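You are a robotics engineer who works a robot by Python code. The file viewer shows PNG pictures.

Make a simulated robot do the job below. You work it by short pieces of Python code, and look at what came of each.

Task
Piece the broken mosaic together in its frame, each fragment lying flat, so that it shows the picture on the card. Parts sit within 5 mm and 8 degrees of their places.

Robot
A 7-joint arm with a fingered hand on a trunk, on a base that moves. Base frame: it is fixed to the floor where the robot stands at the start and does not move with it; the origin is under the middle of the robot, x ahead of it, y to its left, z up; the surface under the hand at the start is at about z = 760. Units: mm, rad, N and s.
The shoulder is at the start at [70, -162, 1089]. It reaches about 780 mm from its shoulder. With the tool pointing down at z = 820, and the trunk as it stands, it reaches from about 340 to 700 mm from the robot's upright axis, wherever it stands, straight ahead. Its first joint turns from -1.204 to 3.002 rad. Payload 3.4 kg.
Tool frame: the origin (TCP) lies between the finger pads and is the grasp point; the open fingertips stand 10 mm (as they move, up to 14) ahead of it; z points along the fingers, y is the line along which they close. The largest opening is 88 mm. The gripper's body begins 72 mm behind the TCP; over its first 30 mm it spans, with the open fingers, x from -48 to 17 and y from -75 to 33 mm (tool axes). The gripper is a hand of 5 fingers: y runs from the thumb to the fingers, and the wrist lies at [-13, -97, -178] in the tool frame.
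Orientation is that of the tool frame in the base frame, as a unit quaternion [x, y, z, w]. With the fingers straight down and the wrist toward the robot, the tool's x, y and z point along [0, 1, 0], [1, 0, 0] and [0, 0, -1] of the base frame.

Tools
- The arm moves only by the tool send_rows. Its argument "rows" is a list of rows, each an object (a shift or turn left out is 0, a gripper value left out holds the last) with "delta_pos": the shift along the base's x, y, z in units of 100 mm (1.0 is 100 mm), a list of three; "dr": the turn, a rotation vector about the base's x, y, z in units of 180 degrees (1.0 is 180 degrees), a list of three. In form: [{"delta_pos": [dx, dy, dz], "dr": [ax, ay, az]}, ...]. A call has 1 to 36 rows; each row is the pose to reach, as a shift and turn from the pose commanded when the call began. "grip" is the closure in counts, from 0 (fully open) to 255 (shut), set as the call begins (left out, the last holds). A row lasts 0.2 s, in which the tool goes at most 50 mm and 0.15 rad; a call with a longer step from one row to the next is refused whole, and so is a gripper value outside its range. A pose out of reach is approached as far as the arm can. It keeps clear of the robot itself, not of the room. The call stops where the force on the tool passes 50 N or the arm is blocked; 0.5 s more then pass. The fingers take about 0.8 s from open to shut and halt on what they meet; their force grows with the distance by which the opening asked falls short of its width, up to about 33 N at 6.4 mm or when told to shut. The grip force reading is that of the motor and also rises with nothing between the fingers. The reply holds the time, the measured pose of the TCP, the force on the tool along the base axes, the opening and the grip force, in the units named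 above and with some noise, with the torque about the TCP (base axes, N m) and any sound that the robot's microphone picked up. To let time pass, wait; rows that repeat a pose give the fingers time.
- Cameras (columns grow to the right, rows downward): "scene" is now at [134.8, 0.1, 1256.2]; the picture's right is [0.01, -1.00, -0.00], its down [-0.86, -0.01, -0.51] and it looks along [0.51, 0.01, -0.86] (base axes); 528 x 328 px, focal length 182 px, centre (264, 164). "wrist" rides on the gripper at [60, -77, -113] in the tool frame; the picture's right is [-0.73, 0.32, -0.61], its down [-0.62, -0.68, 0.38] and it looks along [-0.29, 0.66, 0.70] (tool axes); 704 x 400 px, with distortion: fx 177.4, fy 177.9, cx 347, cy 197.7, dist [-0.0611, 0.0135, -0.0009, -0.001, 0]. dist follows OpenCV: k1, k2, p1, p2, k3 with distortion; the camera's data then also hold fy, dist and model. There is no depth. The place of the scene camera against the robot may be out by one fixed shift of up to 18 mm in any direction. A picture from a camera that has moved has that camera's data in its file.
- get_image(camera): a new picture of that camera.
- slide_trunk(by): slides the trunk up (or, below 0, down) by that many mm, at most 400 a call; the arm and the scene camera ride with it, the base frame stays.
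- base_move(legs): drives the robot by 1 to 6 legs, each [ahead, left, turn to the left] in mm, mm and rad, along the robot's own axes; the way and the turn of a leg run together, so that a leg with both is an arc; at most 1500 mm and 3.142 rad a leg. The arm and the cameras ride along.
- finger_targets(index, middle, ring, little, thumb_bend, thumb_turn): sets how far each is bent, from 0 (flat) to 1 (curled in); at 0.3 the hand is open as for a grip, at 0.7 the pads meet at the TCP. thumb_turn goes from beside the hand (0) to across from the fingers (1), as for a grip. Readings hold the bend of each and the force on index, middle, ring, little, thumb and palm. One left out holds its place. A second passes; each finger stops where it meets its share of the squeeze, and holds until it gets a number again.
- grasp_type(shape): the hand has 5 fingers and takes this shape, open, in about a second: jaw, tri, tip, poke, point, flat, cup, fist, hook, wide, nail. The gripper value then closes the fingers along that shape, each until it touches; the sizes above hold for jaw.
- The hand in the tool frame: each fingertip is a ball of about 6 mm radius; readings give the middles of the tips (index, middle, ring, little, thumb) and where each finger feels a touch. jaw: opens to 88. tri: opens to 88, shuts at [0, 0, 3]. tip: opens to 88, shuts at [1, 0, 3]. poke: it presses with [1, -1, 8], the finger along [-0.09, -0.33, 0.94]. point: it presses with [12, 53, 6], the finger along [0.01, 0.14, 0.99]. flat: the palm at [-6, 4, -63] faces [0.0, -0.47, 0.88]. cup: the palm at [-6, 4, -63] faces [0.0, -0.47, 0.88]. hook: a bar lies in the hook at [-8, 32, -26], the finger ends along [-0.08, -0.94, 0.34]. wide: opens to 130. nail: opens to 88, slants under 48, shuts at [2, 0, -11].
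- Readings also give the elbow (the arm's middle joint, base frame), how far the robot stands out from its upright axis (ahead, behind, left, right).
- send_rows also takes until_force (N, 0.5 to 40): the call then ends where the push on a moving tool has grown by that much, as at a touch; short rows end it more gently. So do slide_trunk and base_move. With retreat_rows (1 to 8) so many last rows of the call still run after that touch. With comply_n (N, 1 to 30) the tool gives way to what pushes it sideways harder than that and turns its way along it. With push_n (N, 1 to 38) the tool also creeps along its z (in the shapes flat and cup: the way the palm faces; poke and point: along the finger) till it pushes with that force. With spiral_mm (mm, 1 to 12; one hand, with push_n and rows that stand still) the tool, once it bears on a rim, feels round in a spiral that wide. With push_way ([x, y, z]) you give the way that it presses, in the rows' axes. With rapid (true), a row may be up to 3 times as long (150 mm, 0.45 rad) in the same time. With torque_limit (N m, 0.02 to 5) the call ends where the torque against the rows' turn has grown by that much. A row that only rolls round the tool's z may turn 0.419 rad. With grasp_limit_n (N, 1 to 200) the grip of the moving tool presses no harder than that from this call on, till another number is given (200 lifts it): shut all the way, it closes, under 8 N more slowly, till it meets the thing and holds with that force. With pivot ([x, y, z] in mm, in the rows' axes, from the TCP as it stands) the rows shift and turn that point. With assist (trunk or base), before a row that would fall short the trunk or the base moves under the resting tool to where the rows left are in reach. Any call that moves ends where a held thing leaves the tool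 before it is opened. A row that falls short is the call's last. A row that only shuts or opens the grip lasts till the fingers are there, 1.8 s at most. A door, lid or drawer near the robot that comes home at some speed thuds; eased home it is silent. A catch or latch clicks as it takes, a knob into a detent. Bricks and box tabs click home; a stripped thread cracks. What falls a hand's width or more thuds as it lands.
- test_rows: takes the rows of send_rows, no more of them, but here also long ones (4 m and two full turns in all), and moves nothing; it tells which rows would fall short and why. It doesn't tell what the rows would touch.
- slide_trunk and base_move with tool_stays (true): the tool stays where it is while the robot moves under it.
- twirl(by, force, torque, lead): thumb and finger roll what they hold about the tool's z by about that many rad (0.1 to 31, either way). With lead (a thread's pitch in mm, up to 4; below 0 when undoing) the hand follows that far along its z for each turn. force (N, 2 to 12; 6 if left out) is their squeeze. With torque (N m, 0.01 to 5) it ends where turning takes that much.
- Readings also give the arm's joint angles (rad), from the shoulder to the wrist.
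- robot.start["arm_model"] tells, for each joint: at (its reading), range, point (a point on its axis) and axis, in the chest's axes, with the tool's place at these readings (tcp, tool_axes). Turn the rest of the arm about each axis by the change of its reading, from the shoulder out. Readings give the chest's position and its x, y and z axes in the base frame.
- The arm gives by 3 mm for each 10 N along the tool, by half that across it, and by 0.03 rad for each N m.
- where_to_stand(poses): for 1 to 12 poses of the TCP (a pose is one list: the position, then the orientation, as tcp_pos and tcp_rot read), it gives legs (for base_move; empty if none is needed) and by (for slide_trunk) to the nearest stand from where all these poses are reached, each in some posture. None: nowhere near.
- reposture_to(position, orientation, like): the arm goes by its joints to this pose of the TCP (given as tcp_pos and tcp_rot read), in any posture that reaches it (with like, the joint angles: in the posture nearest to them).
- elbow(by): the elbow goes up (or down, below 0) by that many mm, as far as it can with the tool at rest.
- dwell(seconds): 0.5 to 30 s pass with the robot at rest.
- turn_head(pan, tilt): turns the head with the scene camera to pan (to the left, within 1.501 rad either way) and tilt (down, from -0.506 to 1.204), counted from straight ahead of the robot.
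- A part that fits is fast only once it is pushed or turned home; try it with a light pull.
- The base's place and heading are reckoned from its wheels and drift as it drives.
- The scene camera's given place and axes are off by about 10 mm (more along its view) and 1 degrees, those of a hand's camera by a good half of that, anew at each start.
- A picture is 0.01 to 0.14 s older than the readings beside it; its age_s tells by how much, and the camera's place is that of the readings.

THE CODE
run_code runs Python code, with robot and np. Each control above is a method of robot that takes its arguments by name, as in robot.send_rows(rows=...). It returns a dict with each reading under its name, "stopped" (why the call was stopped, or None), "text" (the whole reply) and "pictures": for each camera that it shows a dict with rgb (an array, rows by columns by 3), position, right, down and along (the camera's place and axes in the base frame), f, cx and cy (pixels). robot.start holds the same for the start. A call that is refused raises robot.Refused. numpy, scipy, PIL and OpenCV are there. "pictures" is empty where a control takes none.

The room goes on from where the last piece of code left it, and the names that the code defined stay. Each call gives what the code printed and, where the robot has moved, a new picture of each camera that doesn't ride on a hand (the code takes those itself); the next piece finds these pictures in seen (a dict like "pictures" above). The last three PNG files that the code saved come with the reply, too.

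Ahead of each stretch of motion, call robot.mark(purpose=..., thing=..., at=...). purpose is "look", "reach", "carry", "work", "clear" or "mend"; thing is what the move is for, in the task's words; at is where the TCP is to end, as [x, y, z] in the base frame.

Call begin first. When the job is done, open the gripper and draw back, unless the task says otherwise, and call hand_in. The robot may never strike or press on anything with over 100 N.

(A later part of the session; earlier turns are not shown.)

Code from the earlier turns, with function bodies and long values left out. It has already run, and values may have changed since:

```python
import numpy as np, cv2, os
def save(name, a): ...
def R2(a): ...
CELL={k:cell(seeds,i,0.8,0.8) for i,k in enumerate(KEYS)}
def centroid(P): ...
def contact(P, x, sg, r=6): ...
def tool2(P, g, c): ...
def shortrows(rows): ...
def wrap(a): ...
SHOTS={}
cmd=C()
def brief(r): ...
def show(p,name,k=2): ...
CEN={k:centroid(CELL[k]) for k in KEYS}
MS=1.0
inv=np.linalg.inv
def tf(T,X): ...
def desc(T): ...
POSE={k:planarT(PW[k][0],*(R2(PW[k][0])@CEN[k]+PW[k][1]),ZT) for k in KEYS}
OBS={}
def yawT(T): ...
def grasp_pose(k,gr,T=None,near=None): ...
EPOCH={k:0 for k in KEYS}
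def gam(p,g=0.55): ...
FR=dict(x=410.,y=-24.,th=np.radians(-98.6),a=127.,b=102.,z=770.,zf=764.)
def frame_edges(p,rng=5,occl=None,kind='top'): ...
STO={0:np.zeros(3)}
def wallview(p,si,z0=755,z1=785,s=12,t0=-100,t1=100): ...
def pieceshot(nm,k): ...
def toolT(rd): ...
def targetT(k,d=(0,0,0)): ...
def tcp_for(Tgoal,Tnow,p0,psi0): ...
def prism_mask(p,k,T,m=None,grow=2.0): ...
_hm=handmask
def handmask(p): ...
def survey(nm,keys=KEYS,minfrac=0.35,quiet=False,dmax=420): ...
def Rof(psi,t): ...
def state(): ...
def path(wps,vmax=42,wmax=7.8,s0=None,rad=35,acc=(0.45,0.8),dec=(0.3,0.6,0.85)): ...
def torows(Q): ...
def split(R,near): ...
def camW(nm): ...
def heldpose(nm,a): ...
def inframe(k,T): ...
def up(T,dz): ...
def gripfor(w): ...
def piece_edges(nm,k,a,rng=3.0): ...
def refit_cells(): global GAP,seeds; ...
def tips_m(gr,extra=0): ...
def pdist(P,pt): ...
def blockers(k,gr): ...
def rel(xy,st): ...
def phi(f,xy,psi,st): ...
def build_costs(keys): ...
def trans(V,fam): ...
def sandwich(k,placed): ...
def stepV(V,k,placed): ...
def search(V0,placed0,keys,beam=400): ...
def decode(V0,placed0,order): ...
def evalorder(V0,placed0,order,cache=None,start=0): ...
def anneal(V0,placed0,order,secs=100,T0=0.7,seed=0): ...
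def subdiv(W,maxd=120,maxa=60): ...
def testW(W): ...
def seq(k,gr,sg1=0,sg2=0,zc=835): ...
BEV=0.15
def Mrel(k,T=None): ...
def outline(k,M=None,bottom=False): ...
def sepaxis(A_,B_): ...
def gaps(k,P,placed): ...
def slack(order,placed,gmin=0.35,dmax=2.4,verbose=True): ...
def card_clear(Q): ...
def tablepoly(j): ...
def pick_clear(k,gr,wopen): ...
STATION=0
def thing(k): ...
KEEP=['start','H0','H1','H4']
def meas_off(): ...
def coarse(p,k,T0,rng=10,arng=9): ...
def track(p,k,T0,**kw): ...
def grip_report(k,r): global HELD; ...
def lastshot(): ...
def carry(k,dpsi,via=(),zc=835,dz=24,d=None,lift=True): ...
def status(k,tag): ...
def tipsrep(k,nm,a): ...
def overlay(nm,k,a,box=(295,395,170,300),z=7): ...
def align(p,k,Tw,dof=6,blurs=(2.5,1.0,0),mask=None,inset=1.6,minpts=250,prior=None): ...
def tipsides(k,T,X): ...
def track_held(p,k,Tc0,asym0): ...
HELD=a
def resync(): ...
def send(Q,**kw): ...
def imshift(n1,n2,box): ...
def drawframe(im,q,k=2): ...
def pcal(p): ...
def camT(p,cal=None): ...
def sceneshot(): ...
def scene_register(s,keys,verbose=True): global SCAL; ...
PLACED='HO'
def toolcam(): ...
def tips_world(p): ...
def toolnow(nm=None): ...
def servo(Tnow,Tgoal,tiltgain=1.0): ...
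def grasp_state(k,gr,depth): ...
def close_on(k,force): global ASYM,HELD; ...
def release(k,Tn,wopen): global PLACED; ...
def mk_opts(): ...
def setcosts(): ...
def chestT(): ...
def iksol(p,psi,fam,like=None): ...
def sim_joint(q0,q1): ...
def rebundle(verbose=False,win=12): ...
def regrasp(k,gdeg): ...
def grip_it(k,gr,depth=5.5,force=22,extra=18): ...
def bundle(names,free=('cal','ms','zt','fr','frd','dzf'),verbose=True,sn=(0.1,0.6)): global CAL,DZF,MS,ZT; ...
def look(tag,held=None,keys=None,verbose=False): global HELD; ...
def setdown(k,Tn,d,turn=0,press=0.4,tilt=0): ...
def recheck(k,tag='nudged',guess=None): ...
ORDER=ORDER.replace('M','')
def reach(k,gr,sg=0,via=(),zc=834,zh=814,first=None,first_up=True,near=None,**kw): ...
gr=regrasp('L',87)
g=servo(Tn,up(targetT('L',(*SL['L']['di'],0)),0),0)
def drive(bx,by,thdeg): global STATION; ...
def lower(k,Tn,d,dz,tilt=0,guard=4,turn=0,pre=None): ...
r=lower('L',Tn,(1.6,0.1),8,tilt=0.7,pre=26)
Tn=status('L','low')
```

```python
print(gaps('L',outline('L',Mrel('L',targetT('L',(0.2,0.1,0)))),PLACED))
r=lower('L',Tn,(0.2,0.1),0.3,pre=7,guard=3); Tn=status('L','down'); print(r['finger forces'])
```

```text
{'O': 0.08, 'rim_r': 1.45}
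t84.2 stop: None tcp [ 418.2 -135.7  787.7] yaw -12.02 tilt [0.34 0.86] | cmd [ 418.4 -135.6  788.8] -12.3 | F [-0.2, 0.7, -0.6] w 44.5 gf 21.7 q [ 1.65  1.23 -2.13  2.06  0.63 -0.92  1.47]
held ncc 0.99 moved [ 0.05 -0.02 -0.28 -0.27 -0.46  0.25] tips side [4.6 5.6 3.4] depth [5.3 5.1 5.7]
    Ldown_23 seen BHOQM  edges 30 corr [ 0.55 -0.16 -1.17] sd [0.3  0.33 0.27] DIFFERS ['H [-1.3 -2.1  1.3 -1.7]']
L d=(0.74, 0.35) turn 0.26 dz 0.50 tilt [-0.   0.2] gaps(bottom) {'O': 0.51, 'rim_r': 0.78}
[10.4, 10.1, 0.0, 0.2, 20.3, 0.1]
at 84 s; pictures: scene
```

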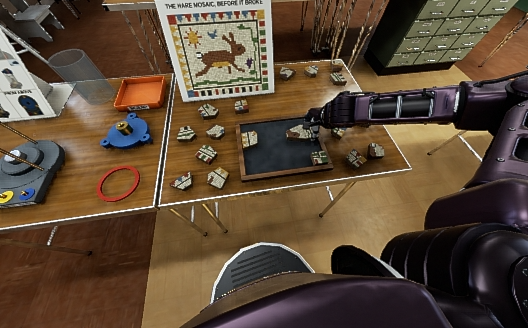

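```python
g=servo(Tn,up(targetT('L',(0.6,0.15,0.1)),-0.3),0); r=send(np.array([g])); nm=release('L',Tn,gr['w']+12)
ORDER=ORDER.replace('L',''); SL=slack(ORDER,PLACED)
gr=regrasp('S',186); print(gr)
def fullcheck(k,gr,near,dpsi,zc=834,via1=(),via2=()):
    xy,a=grasp_pose(k,gr,near=near); xy2,a2=grasp_pose(k,gr,targetT(k),a+dpsi)
    W=[(*cmd.p[:2],zc,cmd.psi),*via1,(*xy,zc,a),(*xy,775,a),(*xy,zc,a),*via2,(*xy2,zc,a2),(*xy2,812,a2),(*xy2,786,a2),(*xy2,786,a2+3),(*xy2,786,a2-3)]
    print(k,'%.0f>%.0f'%(a,a2),xy.round(),xy2.round(),*testW(W))
fullcheck('S',gr,20,64)
```

```text
t84.7 stop: None tcp [ 417.9 -135.4  787.6] yaw -12.59 tilt [0.34 0.86] | cmd [ 418.2 -135.5  788. ] -12.46 | F [0.5, -0.1, 1.0] w 44.5 gf 22.3 q [ 1.64  1.23 -2.13  2.06  0.62 -0.92  1.48]
t86.1 stop: None tcp [ 417.7 -135.2  787.2] yaw -12.59 tilt [0.27 0.95] | cmd [ 418.2 -135.5  788. ] -12.46 | F [-0.4, -0.7, 1.0] w 69.9 gf 0.1 q [ 1.64  1.23 -2.13  2.06  0.62 -0.92  1.48]
    Lfree_24 seen BHOLQM  edges 29 corr [-0.17  0.16  0.17] sd [0.27 0.3  0.24] DIFFERS ['H [-1.4 -2.2  1.3 -1.8]', 'M [ 0.6  0.6 -0.3 -1.1]']
L free fit d=(-0.02, -0.47) turn -0.56 dz 0.59 tilt [0.1 0.1] | flat d=(0.30, -0.08) turn -0.54 dz 0.00 tilt [0. 0.] gaps {'O': 0.1, 'rim_r': 1.11}
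S(1.3,0.4)c1.1 C(-0.1,-0.9)c1.9 F(0.3,0.8)c1.9 D(0.1,-0.0)c1.9 Q(-0.6,-1.2)c1.1 G(-1.3,-1.5)c1.2 T(-0.2,0.3)c1.3 A(-0.0,-0.0)c1.4 B(-0.2,-0.0)c1.1 R(0.3,-1.2)c1.9 J(-0.0,-0.0)c1.0 I(0.2,-0.1)c1.2 N(-0.0,-1.2)c0.9 E(-0.0,-0.0)c1.2 P(-0.9,-0.0)c1.4 K(-0.0,-0.0)c1.3 viol 0.00
{'g': np.float64(3.220132469929538), 'o': np.float64(0.0), 'an': np.float64(4.500000000000009), 'cost': np.float64(4.500000000000009), 'w': np.float64(48.638383594922495), 'm': array([100.27,  76.74]), 'bl': frozenset({'A'})}
S 21>86 [ 280. -231.] [ 468. -139.] True
at 86 s; pictures: scene
```

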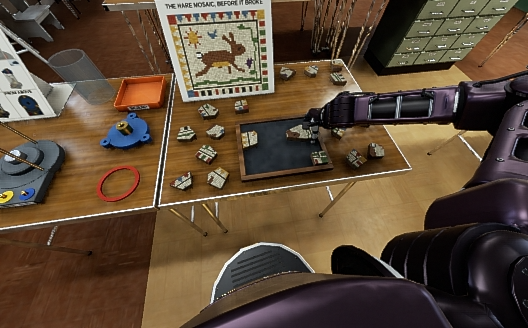

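```python
nm,o=reach('S',gr,near=20); n2=grip_it('S',gr,depth=4.4)
Tn=carry('S',65); KEEP.append(lastshot()); show(SHOTS[lastshot()],'w.png'); print(SL['S'])
```

```text
rows 8 card clearance 194 every row is in reach
t88.9 stop: None tcp [ 279.9 -232.8  812.6] yaw 21.19 tilt [0.03 0.25] | cmd [ 280.6 -231.   814. ] 21.08 | F [-0.5, 0.4, -0.5] w 68.9 gf 0.2 q [ 1.8   1.93 -2.1   2.09  1.49 -0.71 -0.24]
    Shov_25 seen STOLM  edges 36 corr [-0.07 -0.46  0.03] sd [0.31 0.33 0.29] 
descend by [  1.4   1.1 -36.2   0.    0.    0. ] finger clearance (40.3, 'T')
t90.1 stop: None tcp [ 281.4 -230.9  777. ] yaw 21.19 tilt [0.03 0.25] | cmd [ 282.  -229.9  777.8] 21.12 | F [0.3, 0.3, -0.1] w 68.3 gf 0.1 q [ 1.76  1.87 -2.22  2.04  1.44 -0.55 -0.22]
t92.1 stop: None tcp [ 281.1 -231.   776.9] yaw 21.03 tilt [-0.12  0.22] | cmd [ 282.  -229.9  777.8] 21.12 | F [0.6, -0.2, 0.6] w 38.9 gf 22.0 q [ 1.76  1.87 -2.22  2.04  1.44 -0.55 -0.22]
    Sgrip_26 seen STOLM  edges 24 corr [-0.68 -0.52 -0.37] sd [0.28 0.3  0.25] 
fingers [9.9, 11.2, 0.0, 0.1, 21.0, 0.0] in tool th -84.98 xyz [-0.54 -2.9  -0.79] tilt [0.2 0.1] side [4.6 4.8 4.2] depth [3.5 3.7 3.8] pushed [-0.96  0.98  0.65] free fit diff [-0.61  1.26  0.15 -0.03  0.01 -0.04]
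rows 12 to [ 468.7 -136.7  789.8   86.1    0.     0. ] card clearance 170 every row is in reach
t95.7 stop: None tcp [ 469.  -137.9  811.9] yaw 86.33 tilt [ 0.34 -0.01] | cmd [ 468.7 -136.7  813.8] 86.15 | F [-0.4, -0.2, -1.9] w 38.7 gf 22.1 q [ 1.55  0.94 -1.94  1.1   2.44 -1.17 -1.64]
held ncc 0.98 moved [-2.07  0.73 -0.02  0.16  0.36 -0.21] tips side [4.8 4.1 2.7] depth [3.7 3.1 3.6]
    Sover_27 seen HOLQM  edges 38 corr [-0.01  0.84  0.36] sd [0.28 0.31 0.26] DIFFERS ['H [ 1.  -1.7 -0.3 -0.7]']
S d=(0.62, 0.44) turn 0.18 dz 23.49 tilt [0.5 0.7] gaps(bottom) {'O': 1.09, 'L': 0.85, 'rim_r': 1.04, 'rim_t': 1.27}
{'d': array([1.28, 0.44]), 'di': array([0.52, 0.44]), 'c': np.float64(1.1114168462126706)}
at 96 s; pictures: scene, w.png
```

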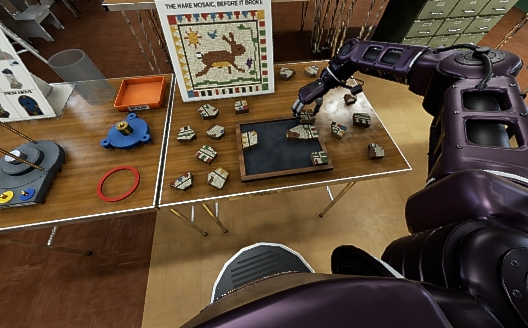

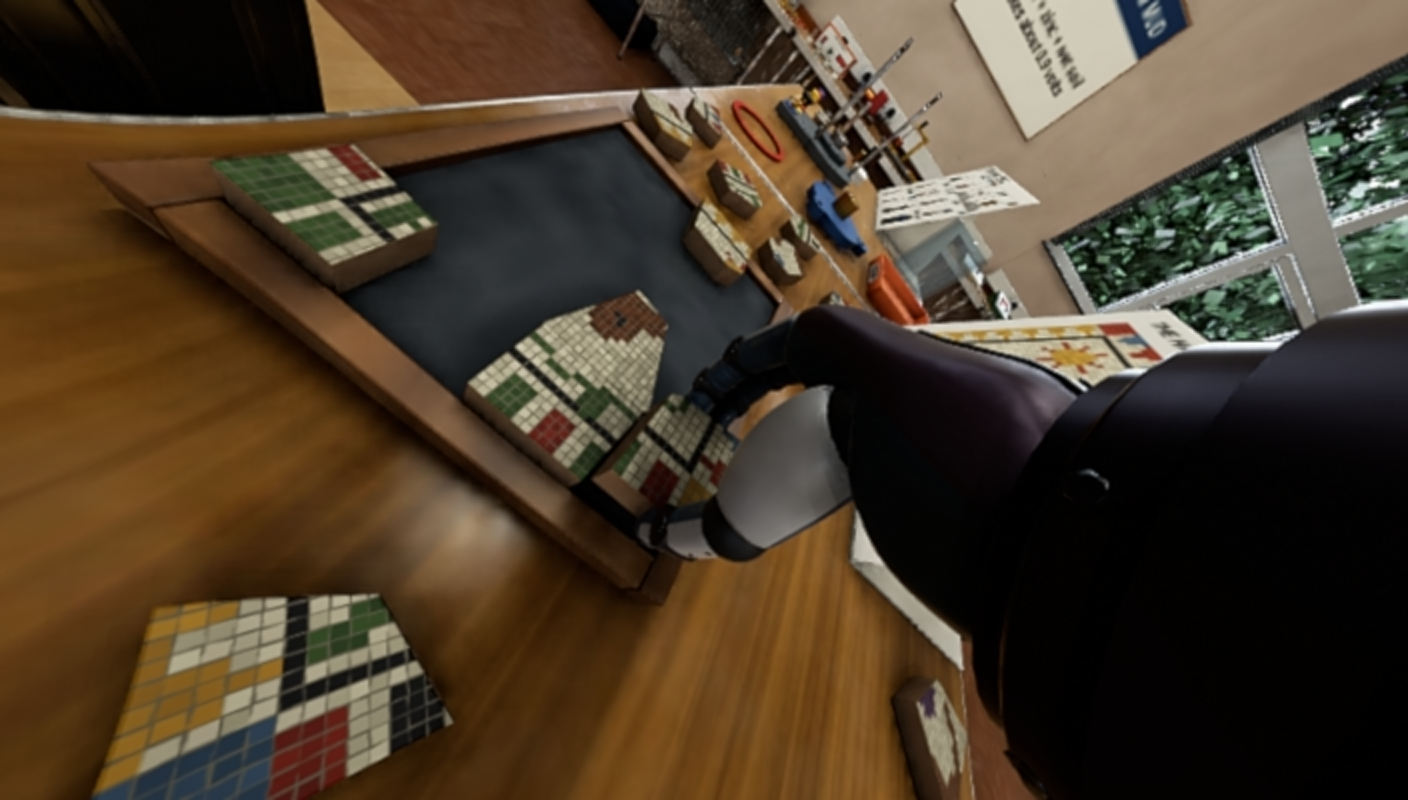

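```python
def clearance_opt(k,c0,rng,use_rim=True,rimw=0.0,cap=1.8,turns=(0,)):
    nb={j:outline(j,Mrel(j)) for j in PLACED if j!=k}; O0=outline(k); nb={j:v for j,v in nb.items() if sepaxis(O0,v)[0]<7}; best=(-9,None,None)
    for tn in turns:
        P0=(O0-CEN[k]*MS)@R2(np.radians(tn)).T+CEN[k]*MS; C_=[sepaxis(P0+c0,v) for v in nb.values()]
        if use_rim:
            for ax,sg,h in((0,1,FR['a']),(0,-1,FR['a']),(1,1,FR['b']),(1,-1,FR['b'])): C_.append((h-BEV+0.15-((P0+c0)[:,ax]*sg).max()-rimw,np.eye(2)[ax]*sg))
        D=np.stack(np.meshgrid(np.arange(-rng,rng+.01,.05),np.arange(-rng,rng+.01,.05)),-1).reshape(-1,2)
        sc_=np.minimum(cap,np.min([g-D@n for g,n in C_]+[np.full(len(D),9.)],0)); tot=sc_-0.05*np.linalg.norm(D,axis=1)-0.03*abs(tn); i=tot.argmax()
        if tot[i]>best[0]: best=(tot[i],np.array(c0)+D[i],tn,sc_[i])
    return best[1:]
def insert(k,Tn,dz_end=1.5,tilt=0.7,guard=3.5):
    c0=SL[k]['di']; d2,tn,c2=clearance_opt(k,c0,1.2,True,0.4,turns=(-0.6,-0.3,0,0.3,0.6)); d1,_,c1=clearance_opt(k,d2,1.0,False,turns=(tn,))
    print('entry',d1.round(2),'c%.2f'%c1,'rim stage',d2.round(2),'c%.2f'%c2,'turn',tn)
    S_=lambda d,dz:servo(Tn,up(targetT(k,(*d,tn)),dz),tilt)
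    Q=[S_(d1,21.5),S_(d1,19.5),S_(d1,16)]+([S_(d2,9),S_(d2,6),S_(d2,dz_end)] if dz_end<5 else [S_(d1,dz_end)])
    s,t=shortrows(torows(Q)); assert not s,t
    send(np.array(Q),until_force=guard); return status(k,'low')
Tn=insert('S',Tn)
```

```text
entry [0.67 1.09] c1.80 rim stage [0.37 0.29] c0.97 turn 0
t97.4 stop: None tcp [ 468.8 -136.9  789.8] yaw 85.87 tilt [ 0.56 -0.48] | cmd [ 468.6 -136.4  791.8] 85.96 | F [-0.2, 1.1, -0.1] w 38.7 gf 22.1 q [ 1.5   0.93 -1.93  1.09  2.43 -1.13 -1.66]
held ncc 0.98 moved [-0.13  0.32 -0.02  0.03 -0.02  0.02] tips side [4.9 4.2 2.6] depth [3.8 3.1 3.4]
    Slow_28 seen HOLIQM  edges 37 corr [-0.86  0.4   0.11] sd [0.25 0.27 0.23] DIFFERS ['H [ 0.7 -1.8 -0.4 -0.7]']
S d=(-0.20, 0.08) turn -0.26 dz 1.47 tilt [0.2 0.5] gaps(bottom) {'O': 0.38, 'L': 0.65, 'rim_r': 1.71, 'rim_t': 1.5}
at 97 s; pictures: scene
```

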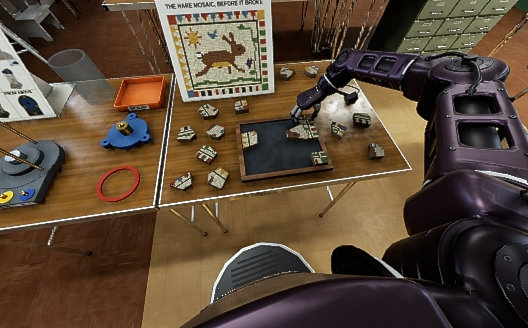

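```python
def finish(k,Tn,gr,extra=12):
    global ORDER,SL
    Tg=setdown(k,Tn,SL[k]['d'],press=0.2); nm=release(k,Tg,gr['w']+extra)
    ORDER=ORDER.replace(k,''); SL=slack(ORDER,PLACED) if ORDER else {}; return nm
nm=finish('S',Tn,gr)
refit_cells()
for k,gd,near,dp in (('C',264,-5,170),('C',81,175,170),('F',90,22,-30),('D',207,-32,140),('Q',264,-57,222),('G',186,-47,134),('T',267,53,114),('E',270,42,128),('E',171,-56,128)):
    g_=regrasp(k,gd); print('g%.0f an%.1f o%.0f c%.0f'%(np.degrees(g_['g']),g_['an'],g_['o'],g_['cost']),''.join(g_['bl']),end='  '); fullcheck(k,g_,near,dp)
```

```text
t98.0 stop: None tcp [ 468.4 -138.   790.2] yaw 86.33 tilt [ 0.56 -0.36] | cmd [ 468.7 -137.9  790.2] 86.22 | F [0.1, 1.3, -0.3] w 38.7 gf 22.2 q [ 1.49  0.92 -1.92  1.07  2.43 -1.14 -1.67]
mean force None
t99.4 stop: None tcp [ 469.  -138.5  788.1] yaw 86.33 tilt [ 0.56 -0.36] | cmd [ 468.7 -137.9  790.2] 86.22 | F [-1.0, 0.0, 1.0] w 63.7 gf 0.1 q [ 1.49  0.92 -1.92  1.07  2.43 -1.14 -1.67]
    Sfree_29 seen SHOLIQM  edges 37 corr [ 0.3  -1.09 -1.02] sd [0.23 0.25 0.21] 
S free fit d=(1.27, -0.29) turn 0.08 dz -0.17 tilt [0.4 0.4] | flat d=(1.38, -0.35) turn 0.02 dz 0.00 tilt [0. 0.] gaps {'O': 1.44, 'L': 0.47, 'rim_r': 0.17, 'rim_t': 1.88}
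C(-0.2,-0.8)c1.9 F(0.3,0.7)c1.9 D(0.0,0.1)c1.9 Q(-0.6,-1.2)c1.0 G(-1.2,-1.5)c1.1 T(-0.1,0.3)c1.2 A(-0.0,-0.0)c1.4 B(-0.2,-0.0)c1.1 R(0.1,-1.2)c1.9 J(-0.0,-0.0)c1.0 I(0.1,-0.1)c1.2 N(-0.0,-1.2)c0.9 E(-0.0,-0.0)c1.2 P(-0.9,-0.0)c1.4 K(-0.0,-0.0)c1.3 viol 0.00
inset inner/border [0.32 0.43] pts {'B': 22, 'J': 16, 'F': 20, 'A': 10, 'S': 59, 'H': 26, 'T': 65, 'D': 111, 'O': 67, 'L': 164, 'G': 21, 'P': 82, 'K': 16, 'I': 6, 'E': 83, 'Q': 60, 'C': 115, 'N': 56, 'R': 5, 'M': 19} max shift 2.2
g262 an9.8 o3 c17 QP  C -7>164 [544. 263.] [344.  34.] True 
g81 an9.0 o0 c10 P  C 172>342 [544. 260.] [345.  37.] False [(506, 61, 834, 129), (544, 260, 834, 172)] (row 2: joint 5, 6 at its end (1 is at the shoulder); short by 20.0 mm and 0.07 rad; anoth
g90 an0.7 o0 c1 D  F 23>-9 [363. 286.] [487. -34.] True 
g207 an6.6 o0 c7 AT  D -33>108 [522. 164.] [440. -31.] True 
g262 an8.0 o0 c8 G  Q -59>164 [ 403. -240.] [347.  83.] True 
g186 an6.0 o0 c6 P  G -47>87 [348. 188.] [394.  70.] True 
g268 an3.0 o0 c3 JP  T 55>170 [ 287. -312.] [434.  17.] False [(434, 17, 834, 170), (434, 17, 812, 170)] (row 6: joint 3, 6 at its end (1 is at the shoulder); short by 34.0 mm and 0.192 rad; the 
g272 an0.8 o0 c1 LM  E 44>173 [440. 207.] [ 361. -123.] False [(361, -123, 834, 173), (361, -123, 812, 173)] (row 6: joint 3, 6 at its end (1 is at the shoulder); short by 28.0 mm and 0.175 rad; anot
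g172 an7.7 o0 c8 I  E -55>74 [440. 207.] [ 361. -123.] True
at 99 s; pictures: scene
```

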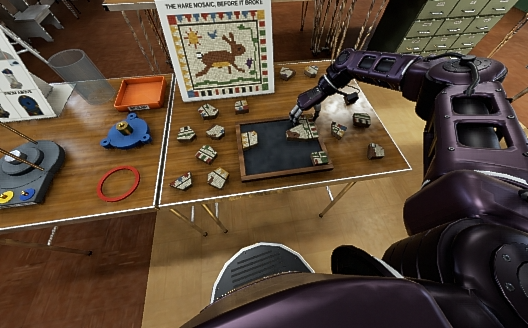

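```python
gr=regrasp('C',264); print(gr)
nm,o=reach('C',gr,near=-7); refit_cells(); gr=regrasp('C',264); print(gr)
n2=grip_it('C',gr,depth=4.8); save('r.png',overlay(n2,'C',HELD))
```

```text
{'g': np.float64(4.581489286485115), 'o': np.float64(3.0), 'an': np.float64(9.76760985328528), 'cost': np.float64(16.791885041995624), 'w': np.float64(53.02646322745366), 'm': array([-53.13, -73.26]), 'bl': frozenset({'Q', 'P'})}
rows 15 card clearance 108 every row is in reach
t102.9 stop: None tcp [544.3 262.6 813.1] yaw -6.48 tilt [-0.31  0.34] | cmd [545.  262.7 814. ] -6.65 | F [0.2, -0.5, -0.2] w 63.7 gf 0.2 q [ 1.54 -0.06 -1.92  1.14  1.01 -1.15  1.56]
    Chov_30 seen DEC  edges 23 corr [ 0.16 -0.04 -0.16] sd [0.34 0.39 0.33] 
inset inner/border [0.33 0.42] pts {'B': 22, 'J': 16, 'F': 20, 'A': 10, 'S': 59, 'H': 26, 'T': 65, 'D': 128, 'O': 67, 'L': 164, 'G': 21, 'P': 82, 'K': 16, 'I': 6, 'E': 88, 'Q': 60, 'C': 129, 'N': 56, 'R': 5, 'M': 19} max shift 0.3
{'g': np.float64(4.581489286485115), 'o': np.float64(2.0), 'an': np.float64(9.826438305449471), 'cost': np.float64(16.092602649939543), 'w': np.float64(53.33955581195556), 'm': array([-54.15, -73.11]), 'bl': frozenset({'Q', 'P'})}
descend by [  0.7   0.4 -36.6  -0.1   0.    0. ] finger clearance (51.1, 'A')
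t104.1 stop: None tcp [545.3 262.2 776. ] yaw -6.97 tilt [-0.08  0.09] | cmd [545.6 263.1 777.4] -6.75 | F [-0.4, -0.2, -0.5] w 74.2 gf 0.0 q [ 1.4  -0.07 -1.81  1.07  0.84 -1.18  1.52]
t106.0 stop: None tcp [545.1 262.2 776.2] yaw -6.97 tilt [0.09 0.08] | cmd [545.6 263.1 777.4] -6.75 | F [-0.1, 0.5, -0.1] w 42.7 gf 21.2 q [ 1.4  -0.07 -1.81  1.07  0.84 -1.18  1.52]
    Cgrip_31 seen DEC  edges 4 corr [0.12 0.55 0.58] sd [0.31 0.35 0.31] 
fingers [10.2, 10.8, 0.0, 0.0, 20.9, 0.1] in tool th -8.58 xyz [-3.62 -3.6  -2.03] tilt [0.  0.1] side [3.8 4.8 3.5] depth [5.2 5.  4.8] pushed [ 1.27 -0.18  1.62] free fit diff [-0.07  0.18 -0.01 -0.15 -0.14 -0.24]
at 106 s; pictures: scene, r.png
```

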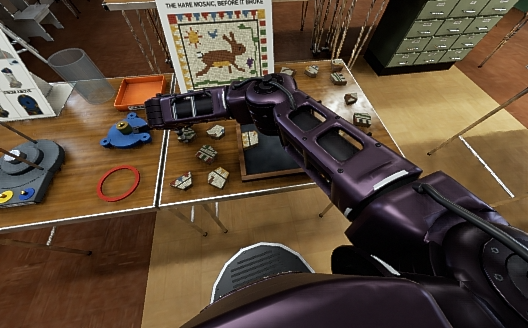

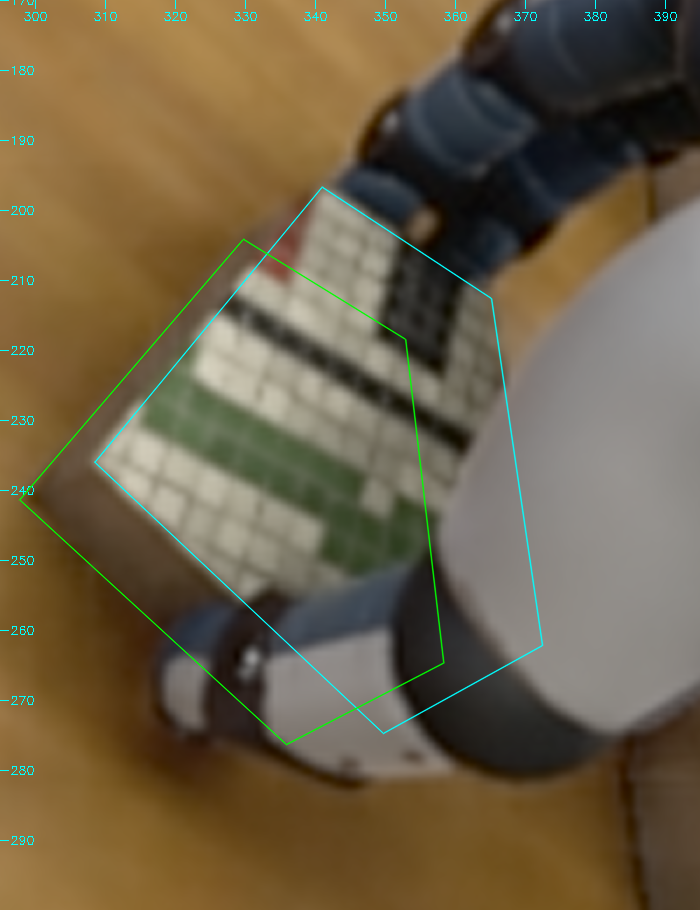

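```python
Tn=carry('C',171,dz=18); KEEP.append(lastshot()); show(SHOTS[lastshot()],'w.png'); print(SL['C'])
```

```text
rows 25 to [342.2  35.7 789.5 162.7   0.    0. ] card clearance 115 every row is in reach
t111.6 stop: None tcp [341.5  34.2 805.1] yaw 162.75 tilt [-0.16  0.02] | cmd [342.2  35.7 807.5] 162.71 | F [-0.3, -0.1, -0.5] w 38.4 gf 21.9 q [ 1.69  0.61 -2.12  1.65  2.27 -1.34 -2.07]
held ncc 0.98 moved [  0.14 -10.96   0.91  -7.55   1.11  -2.01] tips side [3.4 4.6 3.1] depth [5.2 4.2 4.1]
    Cover_32 seen HOGEM  edges 16 corr [ 0.17 -0.27 -0.12] sd [0.26 0.28 0.23] 
C d=(-6.67, -0.21) turn 0.68 dz 16.26 tilt [-6.4 -0. ] gaps(bottom) {'rim_b': 1.17}
{'d': array([-0.21, -0.84]), 'di': array([-0.21,  0.36]), 'c': np.float64(1.9)}
at 112 s; pictures: scene, w.png
```

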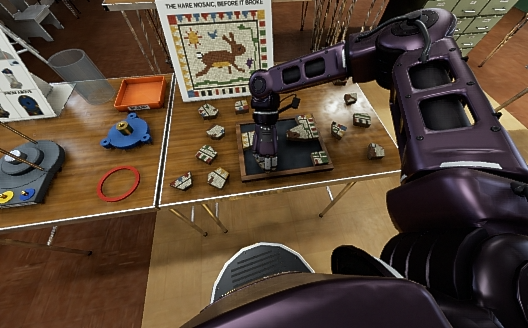

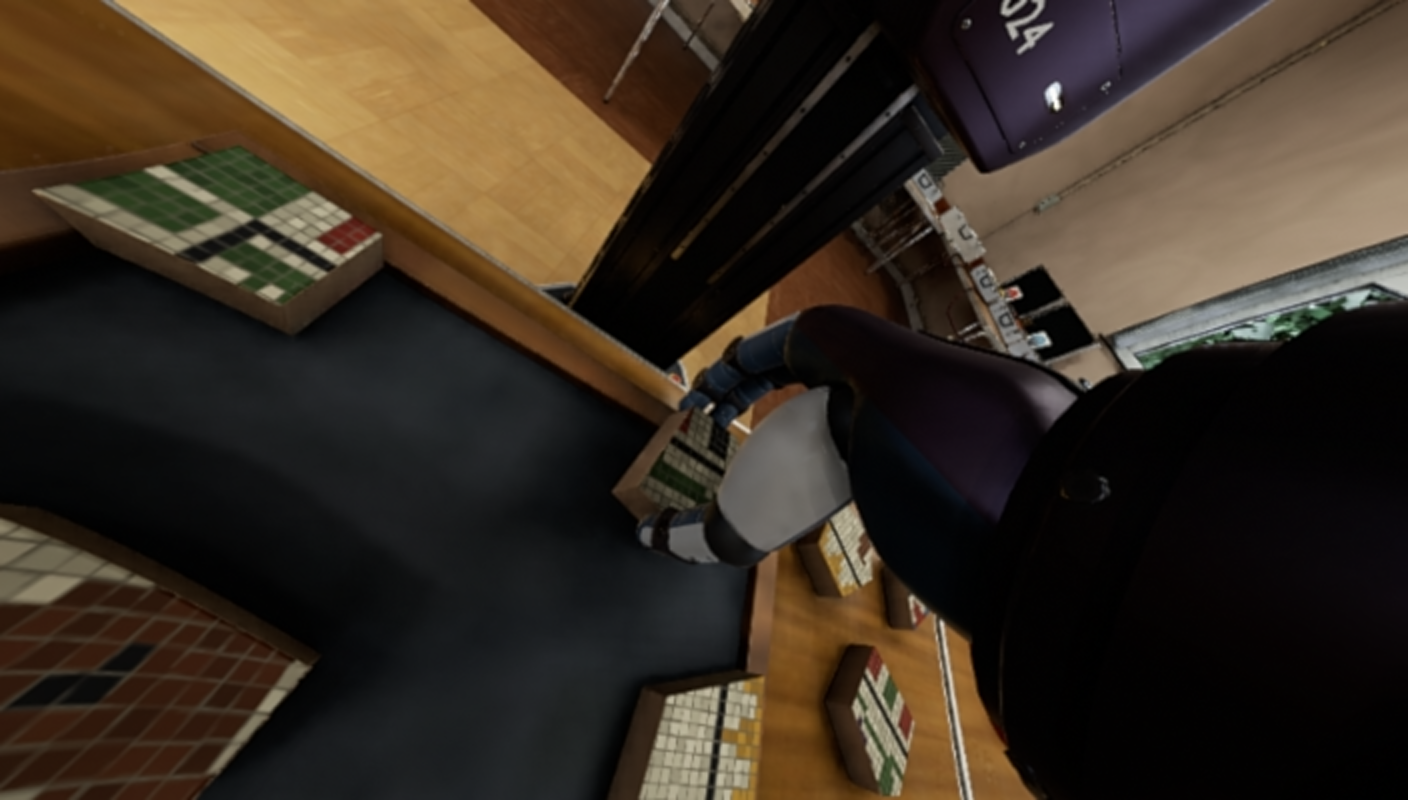

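```python
nm=lastshot(); p=SHOTS[nm]; r=cmd.last; print(r['finger forces'],r['fingertips'],r['touch'],r['bend'])
print(tf(inv(camT(p)@HELD['Tc']),tips_world(p)).round(1)); print(((CELL['C']-CEN['C'])*MS).round(1))
pg=SHOTS['Cgrip_31']; print(tf(inv(camT(pg)@OBS[('Cgrip_31','C',1)]['Tc']),tips_world(pg)).round(1),pg['read']['fingertips'],pg['read']['bend'])
save('r.png',overlay(nm,'C',HELD))
for tg in (1.0,0.5):
    g=servo(Tn,up(targetT('C',(*SL['C']['di'],0)),1.5),tg); print(tg,g.round(1),shortrows(torows(np.vstack([path([g],vmax=10,wmax=4),[g+[2,2,-2,2,0,0],g+[-2,-2,-2,-2,0,0]]])))[1][:150])
```

```text
[10.3, 10.2, 0.0, 0.1, 20.5, 0.0] [[8.1, 24.5, 3.7], [-8.1, 28.3, 4.5], [-21.1, -3.7, -54.7], [-30.6, -5.7, -59.2], [-1.3, -31.2, 2.5]] [[7.0, 22.4, 3.8], [-7.9, 23.8, 4.0], None, None, [-0.6, -28.1, 1.5]] [0.53, 0.5, 1.0, 1.0, 0.55, 1.0]
[[ 14.1 -30.8  -5.3]
 [ -2.4 -32.   -4.2]
 [ 13.8  25.7  -4.2]]
[[-12.8 -27.4]
 [ 15.8 -27.4]
 [ 30.8  17.2]
 [ -9.3  29.7]
 [-29.5  12.8]]
[[  7.  -31.1  -5. ]
 [ -8.6 -32.2  -4.8]
 [  7.6  28.2  -4.5]] [[7.8, 26.2, 3.2], [-7.4, 29.6, 3.0], [-20.7, -6.7, -50.2], [-30.7, -6.3, -55.4], [-0.4, -32.5, 2.7]] [0.51, 0.5, 0.99, 1.0, 0.5, 1.0]
1.0 [341.6  29.4 791.5 162.    6.3  -1. ] every row is in reach
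0.5 [341.6  29.3 792.1 162.    3.2  -0.6] every row is in reach
at 112 s; pictures: scene, r.png
```

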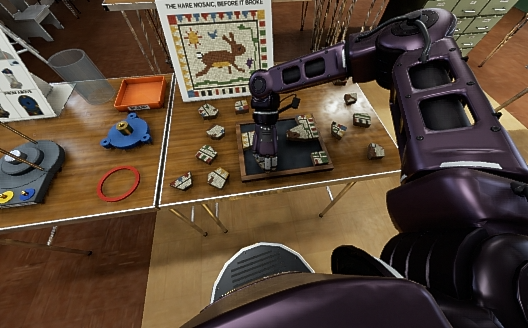

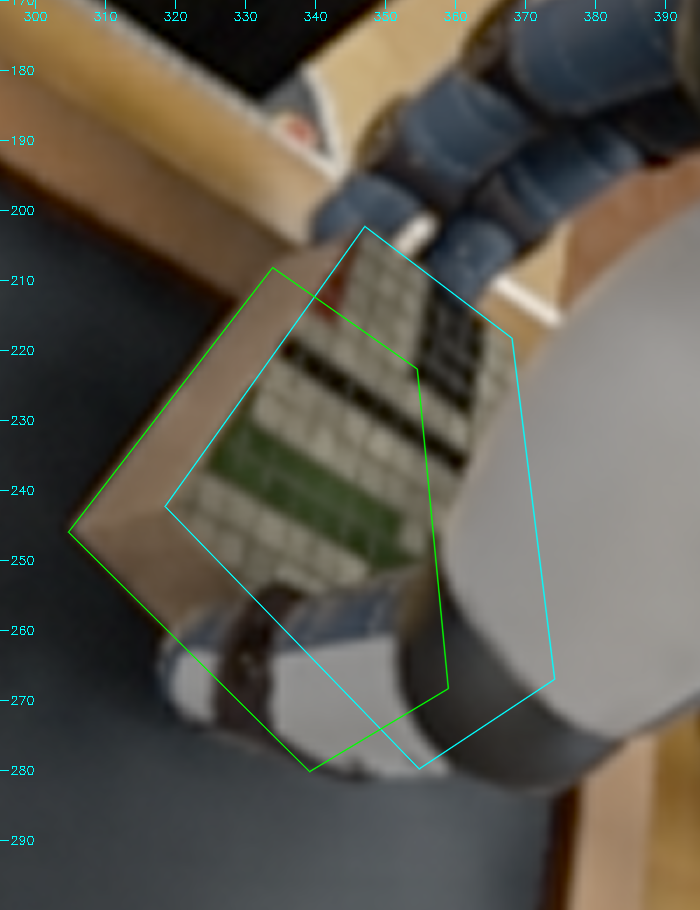

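```python
S_=lambda d,dz:servo(Tn,up(targetT('C',(*d,0)),dz),1.0)
Q=np.array([0.4*state()+0.6*S_((0.2,0.4),10),S_((0.2,0.4),7),S_((0.2,0.1),2.5),S_((0.2,-0.5),0.3)])
r=send(Q); Tn=status('C','down'); p=SHOTS[lastshot()]
print(r['finger forces'],r['touch']); print(tf(inv(camT(p)@HELD['Tc']),tips_world(p)).round(1))
```

```text
t112.7 stop: None tcp [340.5  27.5 789.6] yaw 161.89 tilt [0.9  6.16] | cmd [340.7  29.1 790.3] 162.04 | F [-0.2, -1.1, -1.3] w 38.6 gf 22.4 q [ 1.62  0.68 -2.09  1.66  2.26 -1.28 -2.17]
held ncc 0.98 moved [-0.79 -0.96 -2.44  0.68  0.24 -0.33] tips side [3.3 3.4 2.6] depth [5.3 3.5 3.3]
    Cdown_33 seen HGEM  edges 15 corr [ 1.04 -0.7   0.24] sd [0.23 0.27 0.22] 
C d=(1.23, 0.44) turn -1.50 dz 0.81 tilt [-0.6  0.2] gaps(bottom) {'rim_b': 1.48}
[10.7, 9.6, 0.1, 0.0, 20.1, 0.0] [[6.8, 22.0, 2.7], [-7.9, 23.9, 4.5], None, None, [-0.2, -28.2, 3.5]]
[[ 14.2 -30.6  -5.3]
 [ -2.3 -30.8  -3.6]
 [ 14.8  25.   -3.3]]
at 113 s; pictures: scene
```

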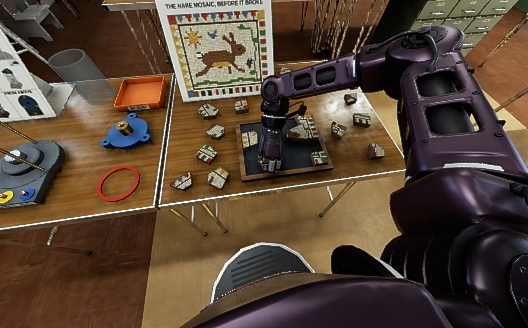

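```python
def finish(k,Tn,gr,extra=12,d=None,turn=0,press=0.2):
    global ORDER,SL
    Tg=setdown(k,Tn,SL[k]['d'] if d is None else d,turn=turn,press=press); nm=release(k,Tg,gr['w']+extra)
    ORDER=ORDER.replace(k,''); SL=slack(ORDER,PLACED) if ORDER else {}; return nm
nm=finish('C',Tn,gr,d=(-0.1,-1.0),turn=0.3,press=0.1)
```

```text
t113.6 stop: None tcp [340.3  30.5 789.1] yaw 163.93 tilt [0.79 6.18] | cmd [339.8  30.4 789.4] 163.84 | F [-0.6, 0.0, 0.5] w 38.6 gf 21.9 q [ 1.62  0.67 -2.08  1.65  2.26 -1.3  -2.19]
mean force None
t114.9 stop: None tcp [339.3  29.3 790.4] yaw 163.93 tilt [0.82 6.34] | cmd [339.8  30.4 789.4] 163.84 | F [0.1, -1.2, -0.6] w 65.2 gf 0.0 q [ 1.62  0.67 -2.08  1.65  2.26 -1.3  -2.19]
    Cfree_34 seen FHGECM  edges 16 corr [ 0.26 -0.45 -0.35] sd [0.22 0.26 0.2 ] 
C free fit d=(-0.59, -0.35) turn 0.69 dz -0.21 tilt [ 0.2 -0.1] | flat d=(-0.41, -0.22) turn 0.71 dz 0.00 tilt [0. 0.] gaps {'rim_b': 1.15}
F(0.2,0.7)c1.9 D(-0.0,-0.0)c1.9 Q(-0.6,-0.9)c0.9 G(-1.1,-1.2)c0.7 T(-0.1,0.3)c1.1 A(-0.0,-0.0)c1.4 B(-0.2,-0.0)c1.1 R(0.0,-1.2)c1.9 J(-0.0,-0.0)c1.0 I(-0.0,-0.0)c1.2 N(0.5,-1.2)c0.9 E(-0.0,-0.0)c1.2 P(-1.0,-0.0)c1.1 K(-0.0,-0.0)c1.3 viol 0.00
at 115 s; pictures: scene
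```

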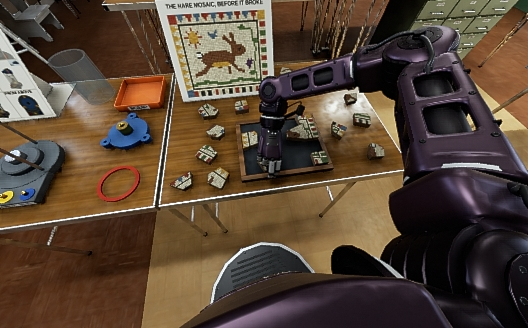

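```python
def grasp_eval(P,g,o,c=None,mar=3.5):
    c=centroid(P) if c is None else c; T,ex,ey=tool2(P,g,c)
    cs_=[contact(T,o,-1)]+[contact(T,o+f,1) for f in (7.4,-7.4)]
    ve=min(cc[2] for cc in cs_)
    if ve<mar: return None
    xs=np.array([o,o+7.4,o-7.4]); N=np.array([cc[1] for cc in cs_]); pts=np.c_[xs,[cc[0] for cc in cs_]]-6*N; fy=np.array([1,-.5,-.5])
    if abs(N[:,0]).max()>0.62: return None
    A_=np.array([np.ones(3),-pts[:,1]]); b_=np.array([0,-(pts[:,0]*fy).sum()]); f0=np.linalg.lstsq(A_,b_,rcond=None)[0]; nul=np.cross(A_[0],A_[1]); nul/=np.linalg.norm(nul)
    fx=f0+np.linspace(-.7,.7,141)[:,None]*nul; an=np.degrees(np.arccos(np.clip(-(fx*N[:,0]+fy*N[:,1])/np.hypot(fx,fy),-1,1))).max(1).min()
    yf=(cs_[1][0]+cs_[2][0])/2; slope=N[0,0]/abs(N[0,1])+0.5*(N[1,0]/N[1,1]+N[2,0]/N[2,1])
    return dict(g=g,o=o,an=an,ve=ve,w=max(cs_[1][0],cs_[2][0])-cs_[0][0]-12,m=c+o*ex+ey*(yf+cs_[0][0])/2,vertex=abs(N[1,0]-N[2,0])>0.05,tilt=np.degrees(np.arcsin(abs(N[:,0]).max())),slope=slope,dy=abs(cs_[1][0]-cs_[2][0]))
def grasps2(k,step=2):
    P=CELL[k]; c=centroid(P); res=[]
    for g in np.radians(np.arange(0,360,step)):
        L=[a for a in (grasp_eval(P,g,o,c,2.5) for o in np.arange(-8,8.1,1)) if a and a['w']<72]
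        for a in L: a['cost']=a['an']+0.8*abs(a['o'])+0.7*max(0,6-a['ve'])+0.05*a['tilt']
        if L:
            a=min(L,key=lambda a:a['cost'])
            if a['cost']<17: res.append(a)
    return res
def locmin(L): return [a for a in L if all(a['cost']<=b['cost'] for b in L if abs(wrap(np.degrees(a['g']-b['g'])))<=10)]
for k in ORDER:
    th=yawT(POSE[k]); print(k)
    for a in locmin(grasps2(k)): print('   g%3d %s an%.1f o%d ve%.0f tilt%.0f w%.0f cost%.1f  %s  yaw %d>%d'%(np.degrees(a['g'])+.5,'V' if a['vertex'] else ' ',a['an'],a['o'],a['ve'],a['tilt'],a['w'],a['cost'],''.join(sorted(blockers(k,a))),wrap(np.degrees(a['g'])+th),wrap(np.degrees(a['g']+FR['th']))))
```

```text
F
   g 90   an0.9 o0 ve11 tilt1 w39 cost0.9  D  yaw 22>-8
   g270   an0.9 o0 ve4 tilt1 w40 cost2.6  DJ  yaw -157>171
D
   g 16 V an4.9 o-1 ve3 tilt23 w49 cost9.2  AOT  yaw 136>-82
   g 92   an3.9 o0 ve6 tilt4 w53 cost4.4  FK  yaw -147>-6
   g172 V an0.9 o-3 ve3 tilt30 w53 cost6.7  AJOT  yaw -67>73
   g208   an7.2 o0 ve9 tilt7 w50 cost7.6  AT  yaw -31>109
   g272   an3.9 o0 ve8 tilt4 w53 cost4.1  FK  yaw 32>173
Q
   g 12   an12.1 o0 ve9 tilt12 w46 cost12.7  C  yaw 50>-86
   g 82   an8.1 o0 ve6 tilt8 w45 cost8.5  G  yaw 120>-16
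   g192   an12.2 o0 ve8 tilt12 w46 cost12.8  C  yaw -129>93
   g262   an8.1 o0 ve11 tilt8 w45 cost8.5  G  yaw -59>163
G
   g  6   an6.1 o0 ve7 tilt6 w56 cost6.4  P  yaw 132>-92
   g 90   an15.4 o0 ve8 tilt15 w54 cost16.2  HQ  yaw -143>-8
   g118   an13.3 o0 ve5 tilt13 w55 cost14.9  CHQ  yaw -115>19
   g186   an6.2 o0 ve8 tilt6 w57 cost6.5  P  yaw -47>87
   g284 V an1.5 o0 ve3 tilt29 w52 cost4.8  CHQ  yaw 50>-174
T
   g  8   an14.3 o0 ve9 tilt14 w51 cost15.0  DH  yaw 155>-90
   g 88   an3.9 o0 ve7 tilt4 w43 cost4.1  JP  yaw -124>-10
   g188   an14.4 o0 ve3 tilt14 w51 cost16.9  DGH  yaw -24>89
   g268   an3.9 o0 ve15 tilt4 w43 cost4.1  JP  yaw 55>169
   g350 V an3.3 o-6 ve3 tilt34 w53 cost12.1  DHK  yaw 137>-108
A
   g 22   an11.9 o-2 ve3 tilt12 w69 cost16.2  DFS  yaw 38>-76
   g100   an11.3 o0 ve4 tilt11 w56 cost13.4  FO  yaw 116>1
   g120 V an9.2 o0 ve4 tilt37 w55 cost12.6  FO  yaw 136>21
   g188 V an2.7 o5 ve3 tilt31 w65 cost10.0  DFS  yaw -155>89
   g280   an11.3 o0 ve11 tilt11 w56 cost11.8  O  yaw -63>-178
B
   g 94   an5.2 o0 ve13 tilt5 w49 cost5.4  H  yaw -179>-4
   g174   an6.2 o0 ve13 tilt6 w47 cost6.5  J  yaw -99>75
   g274   an5.2 o0 ve11 tilt5 w49 cost5.4  H  yaw 0>175
   g354   an6.1 o0 ve13 tilt6 w47 cost6.4  J  yaw 80>-104
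R
   g  0   an1.6 o0 ve8 tilt1 w55 cost1.7  MN  yaw -121>-98
   g 94   an5.8 o0 ve10 tilt6 w50 cost6.1  I  yaw -27>-4
   g180   an1.6 o0 ve13 tilt1 w55 cost1.7  MN  yaw 58>81
   g274   an5.7 o0 ve17 tilt6 w50 cost6.0  I  yaw 152>175
J
   g 34   an2.0 o0 ve4 tilt2 w55 cost3.4  BFH  yaw -124>-64
   g 92   an2.2 o1 ve3 tilt2 w59 cost4.9  FT  yaw -66>-6
   g156   an14.1 o0 ve5 tilt14 w60 cost15.6  BDF  yaw -2>57
   g202 V an10.9 o1 ve5 tilt33 w55 cost14.1  BFH  yaw 43>103
   g270   an1.8 o0 ve9 tilt2 w59 cost1.9  T  yaw 111>171
   g354 V an5.5 o-4 ve4 tilt38 w56 cost11.9  BDF  yaw -164>-104
I
   g 88   an11.6 o0 ve19 tilt12 w56 cost12.2  OR  yaw -136>-10
   g174   an11.4 o0 ve18 tilt11 w58 cost11.9  EK  yaw -50>75
   g268   an11.6 o0 ve11 tilt12 w56 cost12.2  OR  yaw 43>169
   g354   an11.3 o0 ve12 tilt11 w57 cost11.9  EK  yaw 129>-104
N
   g 90   an2.1 o0 ve14 tilt2 w46 cost2.2  K  yaw 86>-8
   g172   an10.7 o0 ve14 tilt11 w59 cost11.2  CR  yaw 168>73
   g270   an2.1 o0 ve21 tilt2 w46 cost2.2  K  yaw -93>171
   g352   an10.7 o0 ve9 tilt11 w59 cost11.2  CR  yaw -11>-106
E
   g 92   an1.6 o0 ve9 tilt1 w54 cost1.7  LM  yaw -135>-6
   g172   an8.1 o0 ve10 tilt8 w50 cost8.5  I  yaw -55>73
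   g272   an1.6 o0 ve12 tilt1 w53 cost1.7  LM  yaw 44>173
   g352   an8.1 o0 ve14 tilt8 w50 cost8.5  I  yaw 124>-106
P
   g  8   an3.2 o0 ve10 tilt3 w42 cost3.4  GK  yaw -2>-90
   g 80   an7.5 o0 ve7 tilt7 w43 cost7.8  CT  yaw 69>-18
   g188   an3.2 o0 ve6 tilt3 w41 cost3.4  GK  yaw 177>89
   g260   an7.5 o0 ve9 tilt7 w44 cost7.9  CT  yaw -110>161
K
   g  4   an1.4 o0 ve21 tilt1 w46 cost1.5  IP  yaw 67>-94
   g 94   an2.2 o0 ve8 tilt2 w58 cost2.3  DN  yaw 157>-4
   g184   an1.4 o0 ve13 tilt1 w46 cost1.5  IP  yaw -112>85
   g274   an2.2 o0 ve15 tilt2 w58 cost2.3  DN  yaw -22>175
at 115 s; pictures: none, as the robot has not moved
```

```python
def regrasp(k,gdeg,span=6,o=None):
    P=CELL[k]; c=centroid(P); L=[a for g in np.radians(gdeg+np.arange(-span,span+.1,1)) for oo in (np.arange(-6,6.1,1) if o is None else [o]) for a in [grasp_eval(P,g,oo,c,2.5)] if a and not a['vertex']]
    for a in L: a['cost']=a['an']+0.8*abs(a['o'])+0.7*max(0,6-a['ve'])+0.3*a['tilt']
    a=min(L,key=lambda a:a['cost']); a['bl']=blockers(k,a)
    print(k,'g%.0f an%.1f o%.0f ve%.0f w%.0f slope %.2f'%(np.degrees(a['g']),a['an'],a['o'],a['ve'],a['w'],a['slope']),''.join(sorted(a['bl']))); return a
gr=regrasp('F',90)
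nm,o=reach('F',gr,near=22); refit_cells(); gr=regrasp('F',90)
n2=grip_it('F',gr,depth=4.6)
Tn=carry('F',-31,dz=18); KEEP.append(lastshot()); show(SHOTS[lastshot()],'w.png'); print(SL['F'])
```

```text
F g90 an0.9 o0 ve11 w39 slope 0.01 D
rows 22 card clearance 261 every row is in reach
t119.9 stop: None tcp [361.7 288.5 814.3] yaw 22.59 tilt [-0.19  0.13] | cmd [363.8 287.2 814. ] 22.77 | F [-0.6, 0.8, 0.7] w 66.0 gf 0.0 q [ 1.61  0.07 -1.96  1.96  0.77 -1.25  1.76]
    Fhov_35 seen FHG  edges 5 corr [ 0.61  0.57 -0.33] sd [0.28 0.31 0.31] DIFFERS ['H [ 0.1  1.2  1.1 -0.7]']
inset inner/border [0.32 0.42] pts {'B': 22, 'J': 16, 'F': 25, 'A': 10, 'S': 59, 'H': 26, 'T': 65, 'D': 149, 'O': 67, 'L': 164, 'G': 59, 'P': 82, 'K': 16, 'I': 6, 'E': 108, 'Q': 60, 'C': 133, 'N': 56, 'R': 5, 'M': 19} max shift 0.1
F g90 an0.9 o0 ve11 w40 slope 0.01 D
descend by [  1.3  -0.1 -37.2   0.1   0.    0. ] finger clearance (48.0, 'G')
t121.2 stop: None tcp [364.  286.5 775.7] yaw 22.68 tilt [-0.19  0.13] | cmd [365.2 287.2 776.8] 22.91 | F [-0.5, 0.4, 0.0] w 59.4 gf 0.0 q [ 1.52  0.06 -2.    1.91  0.67 -1.22  1.76]
t123.3 stop: None tcp [364.2 286.6 775.8] yaw 22.68 tilt [-0.19  0.13] | cmd [365.2 287.2 776.8] 22.91 | F [0.4, -0.1, -0.1] w 30.1 gf 21.9 q [ 1.52  0.06 -2.    1.91  0.67 -1.22  1.76]
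    Fgrip_36 seen FG  edges 3 corr [ 0.68 -0.07  0.28] sd [0.28 0.35 0.36] 
fingers [11.1, 10.0, 0.0, 0.0, 20.9, 0.0] in tool th 179.97 xyz [-0.54  1.43 -1.56] tilt [ 0.2 -0.1] side [3.1 3.9 2.2] depth [4.9 3.7 4. ] pushed [ 0.09 -0.23 -0.64] free fit diff [-1.05 -0.12 -0.17 -0.1  -0.18  0.23]
rows 12 to [490.2 -34.1 788.9  -8.8   0.    0. ] card clearance 126 every row is in reach
t126.1 stop: None tcp [490.5 -34.  806.6] yaw -8.92 tilt [-0.22  0.26] | cmd [490.2 -34.1 806.9] -8.76 | F [0.1, 0.3, -1.3] w 30.2 gf 22.2 q [ 1.72  0.82 -2.15  1.87  0.79 -0.96  1.58]
held ncc 0.98 moved [-0.9  -0.44 -0.55 -0.05  0.    0.04] tips side [3.1 4.  2.1] depth [4.7 3.6 4.3]
    Fover_37 seen BASHDOLQ  edges 13 corr [ 0.27 -0.25  0.2 ] sd [0.2  0.2  0.17] 
F d=(0.03, 1.12) turn -0.20 dz 17.41 tilt [-0.2  0.7] gaps(bottom) {'rim_t': 0.47}
{'d': array([0.22, 0.75]), 'di': array([ 0.22, -0.38]), 'c': np.float64(1.9)}
at 126 s; pictures: scene, w.png
```

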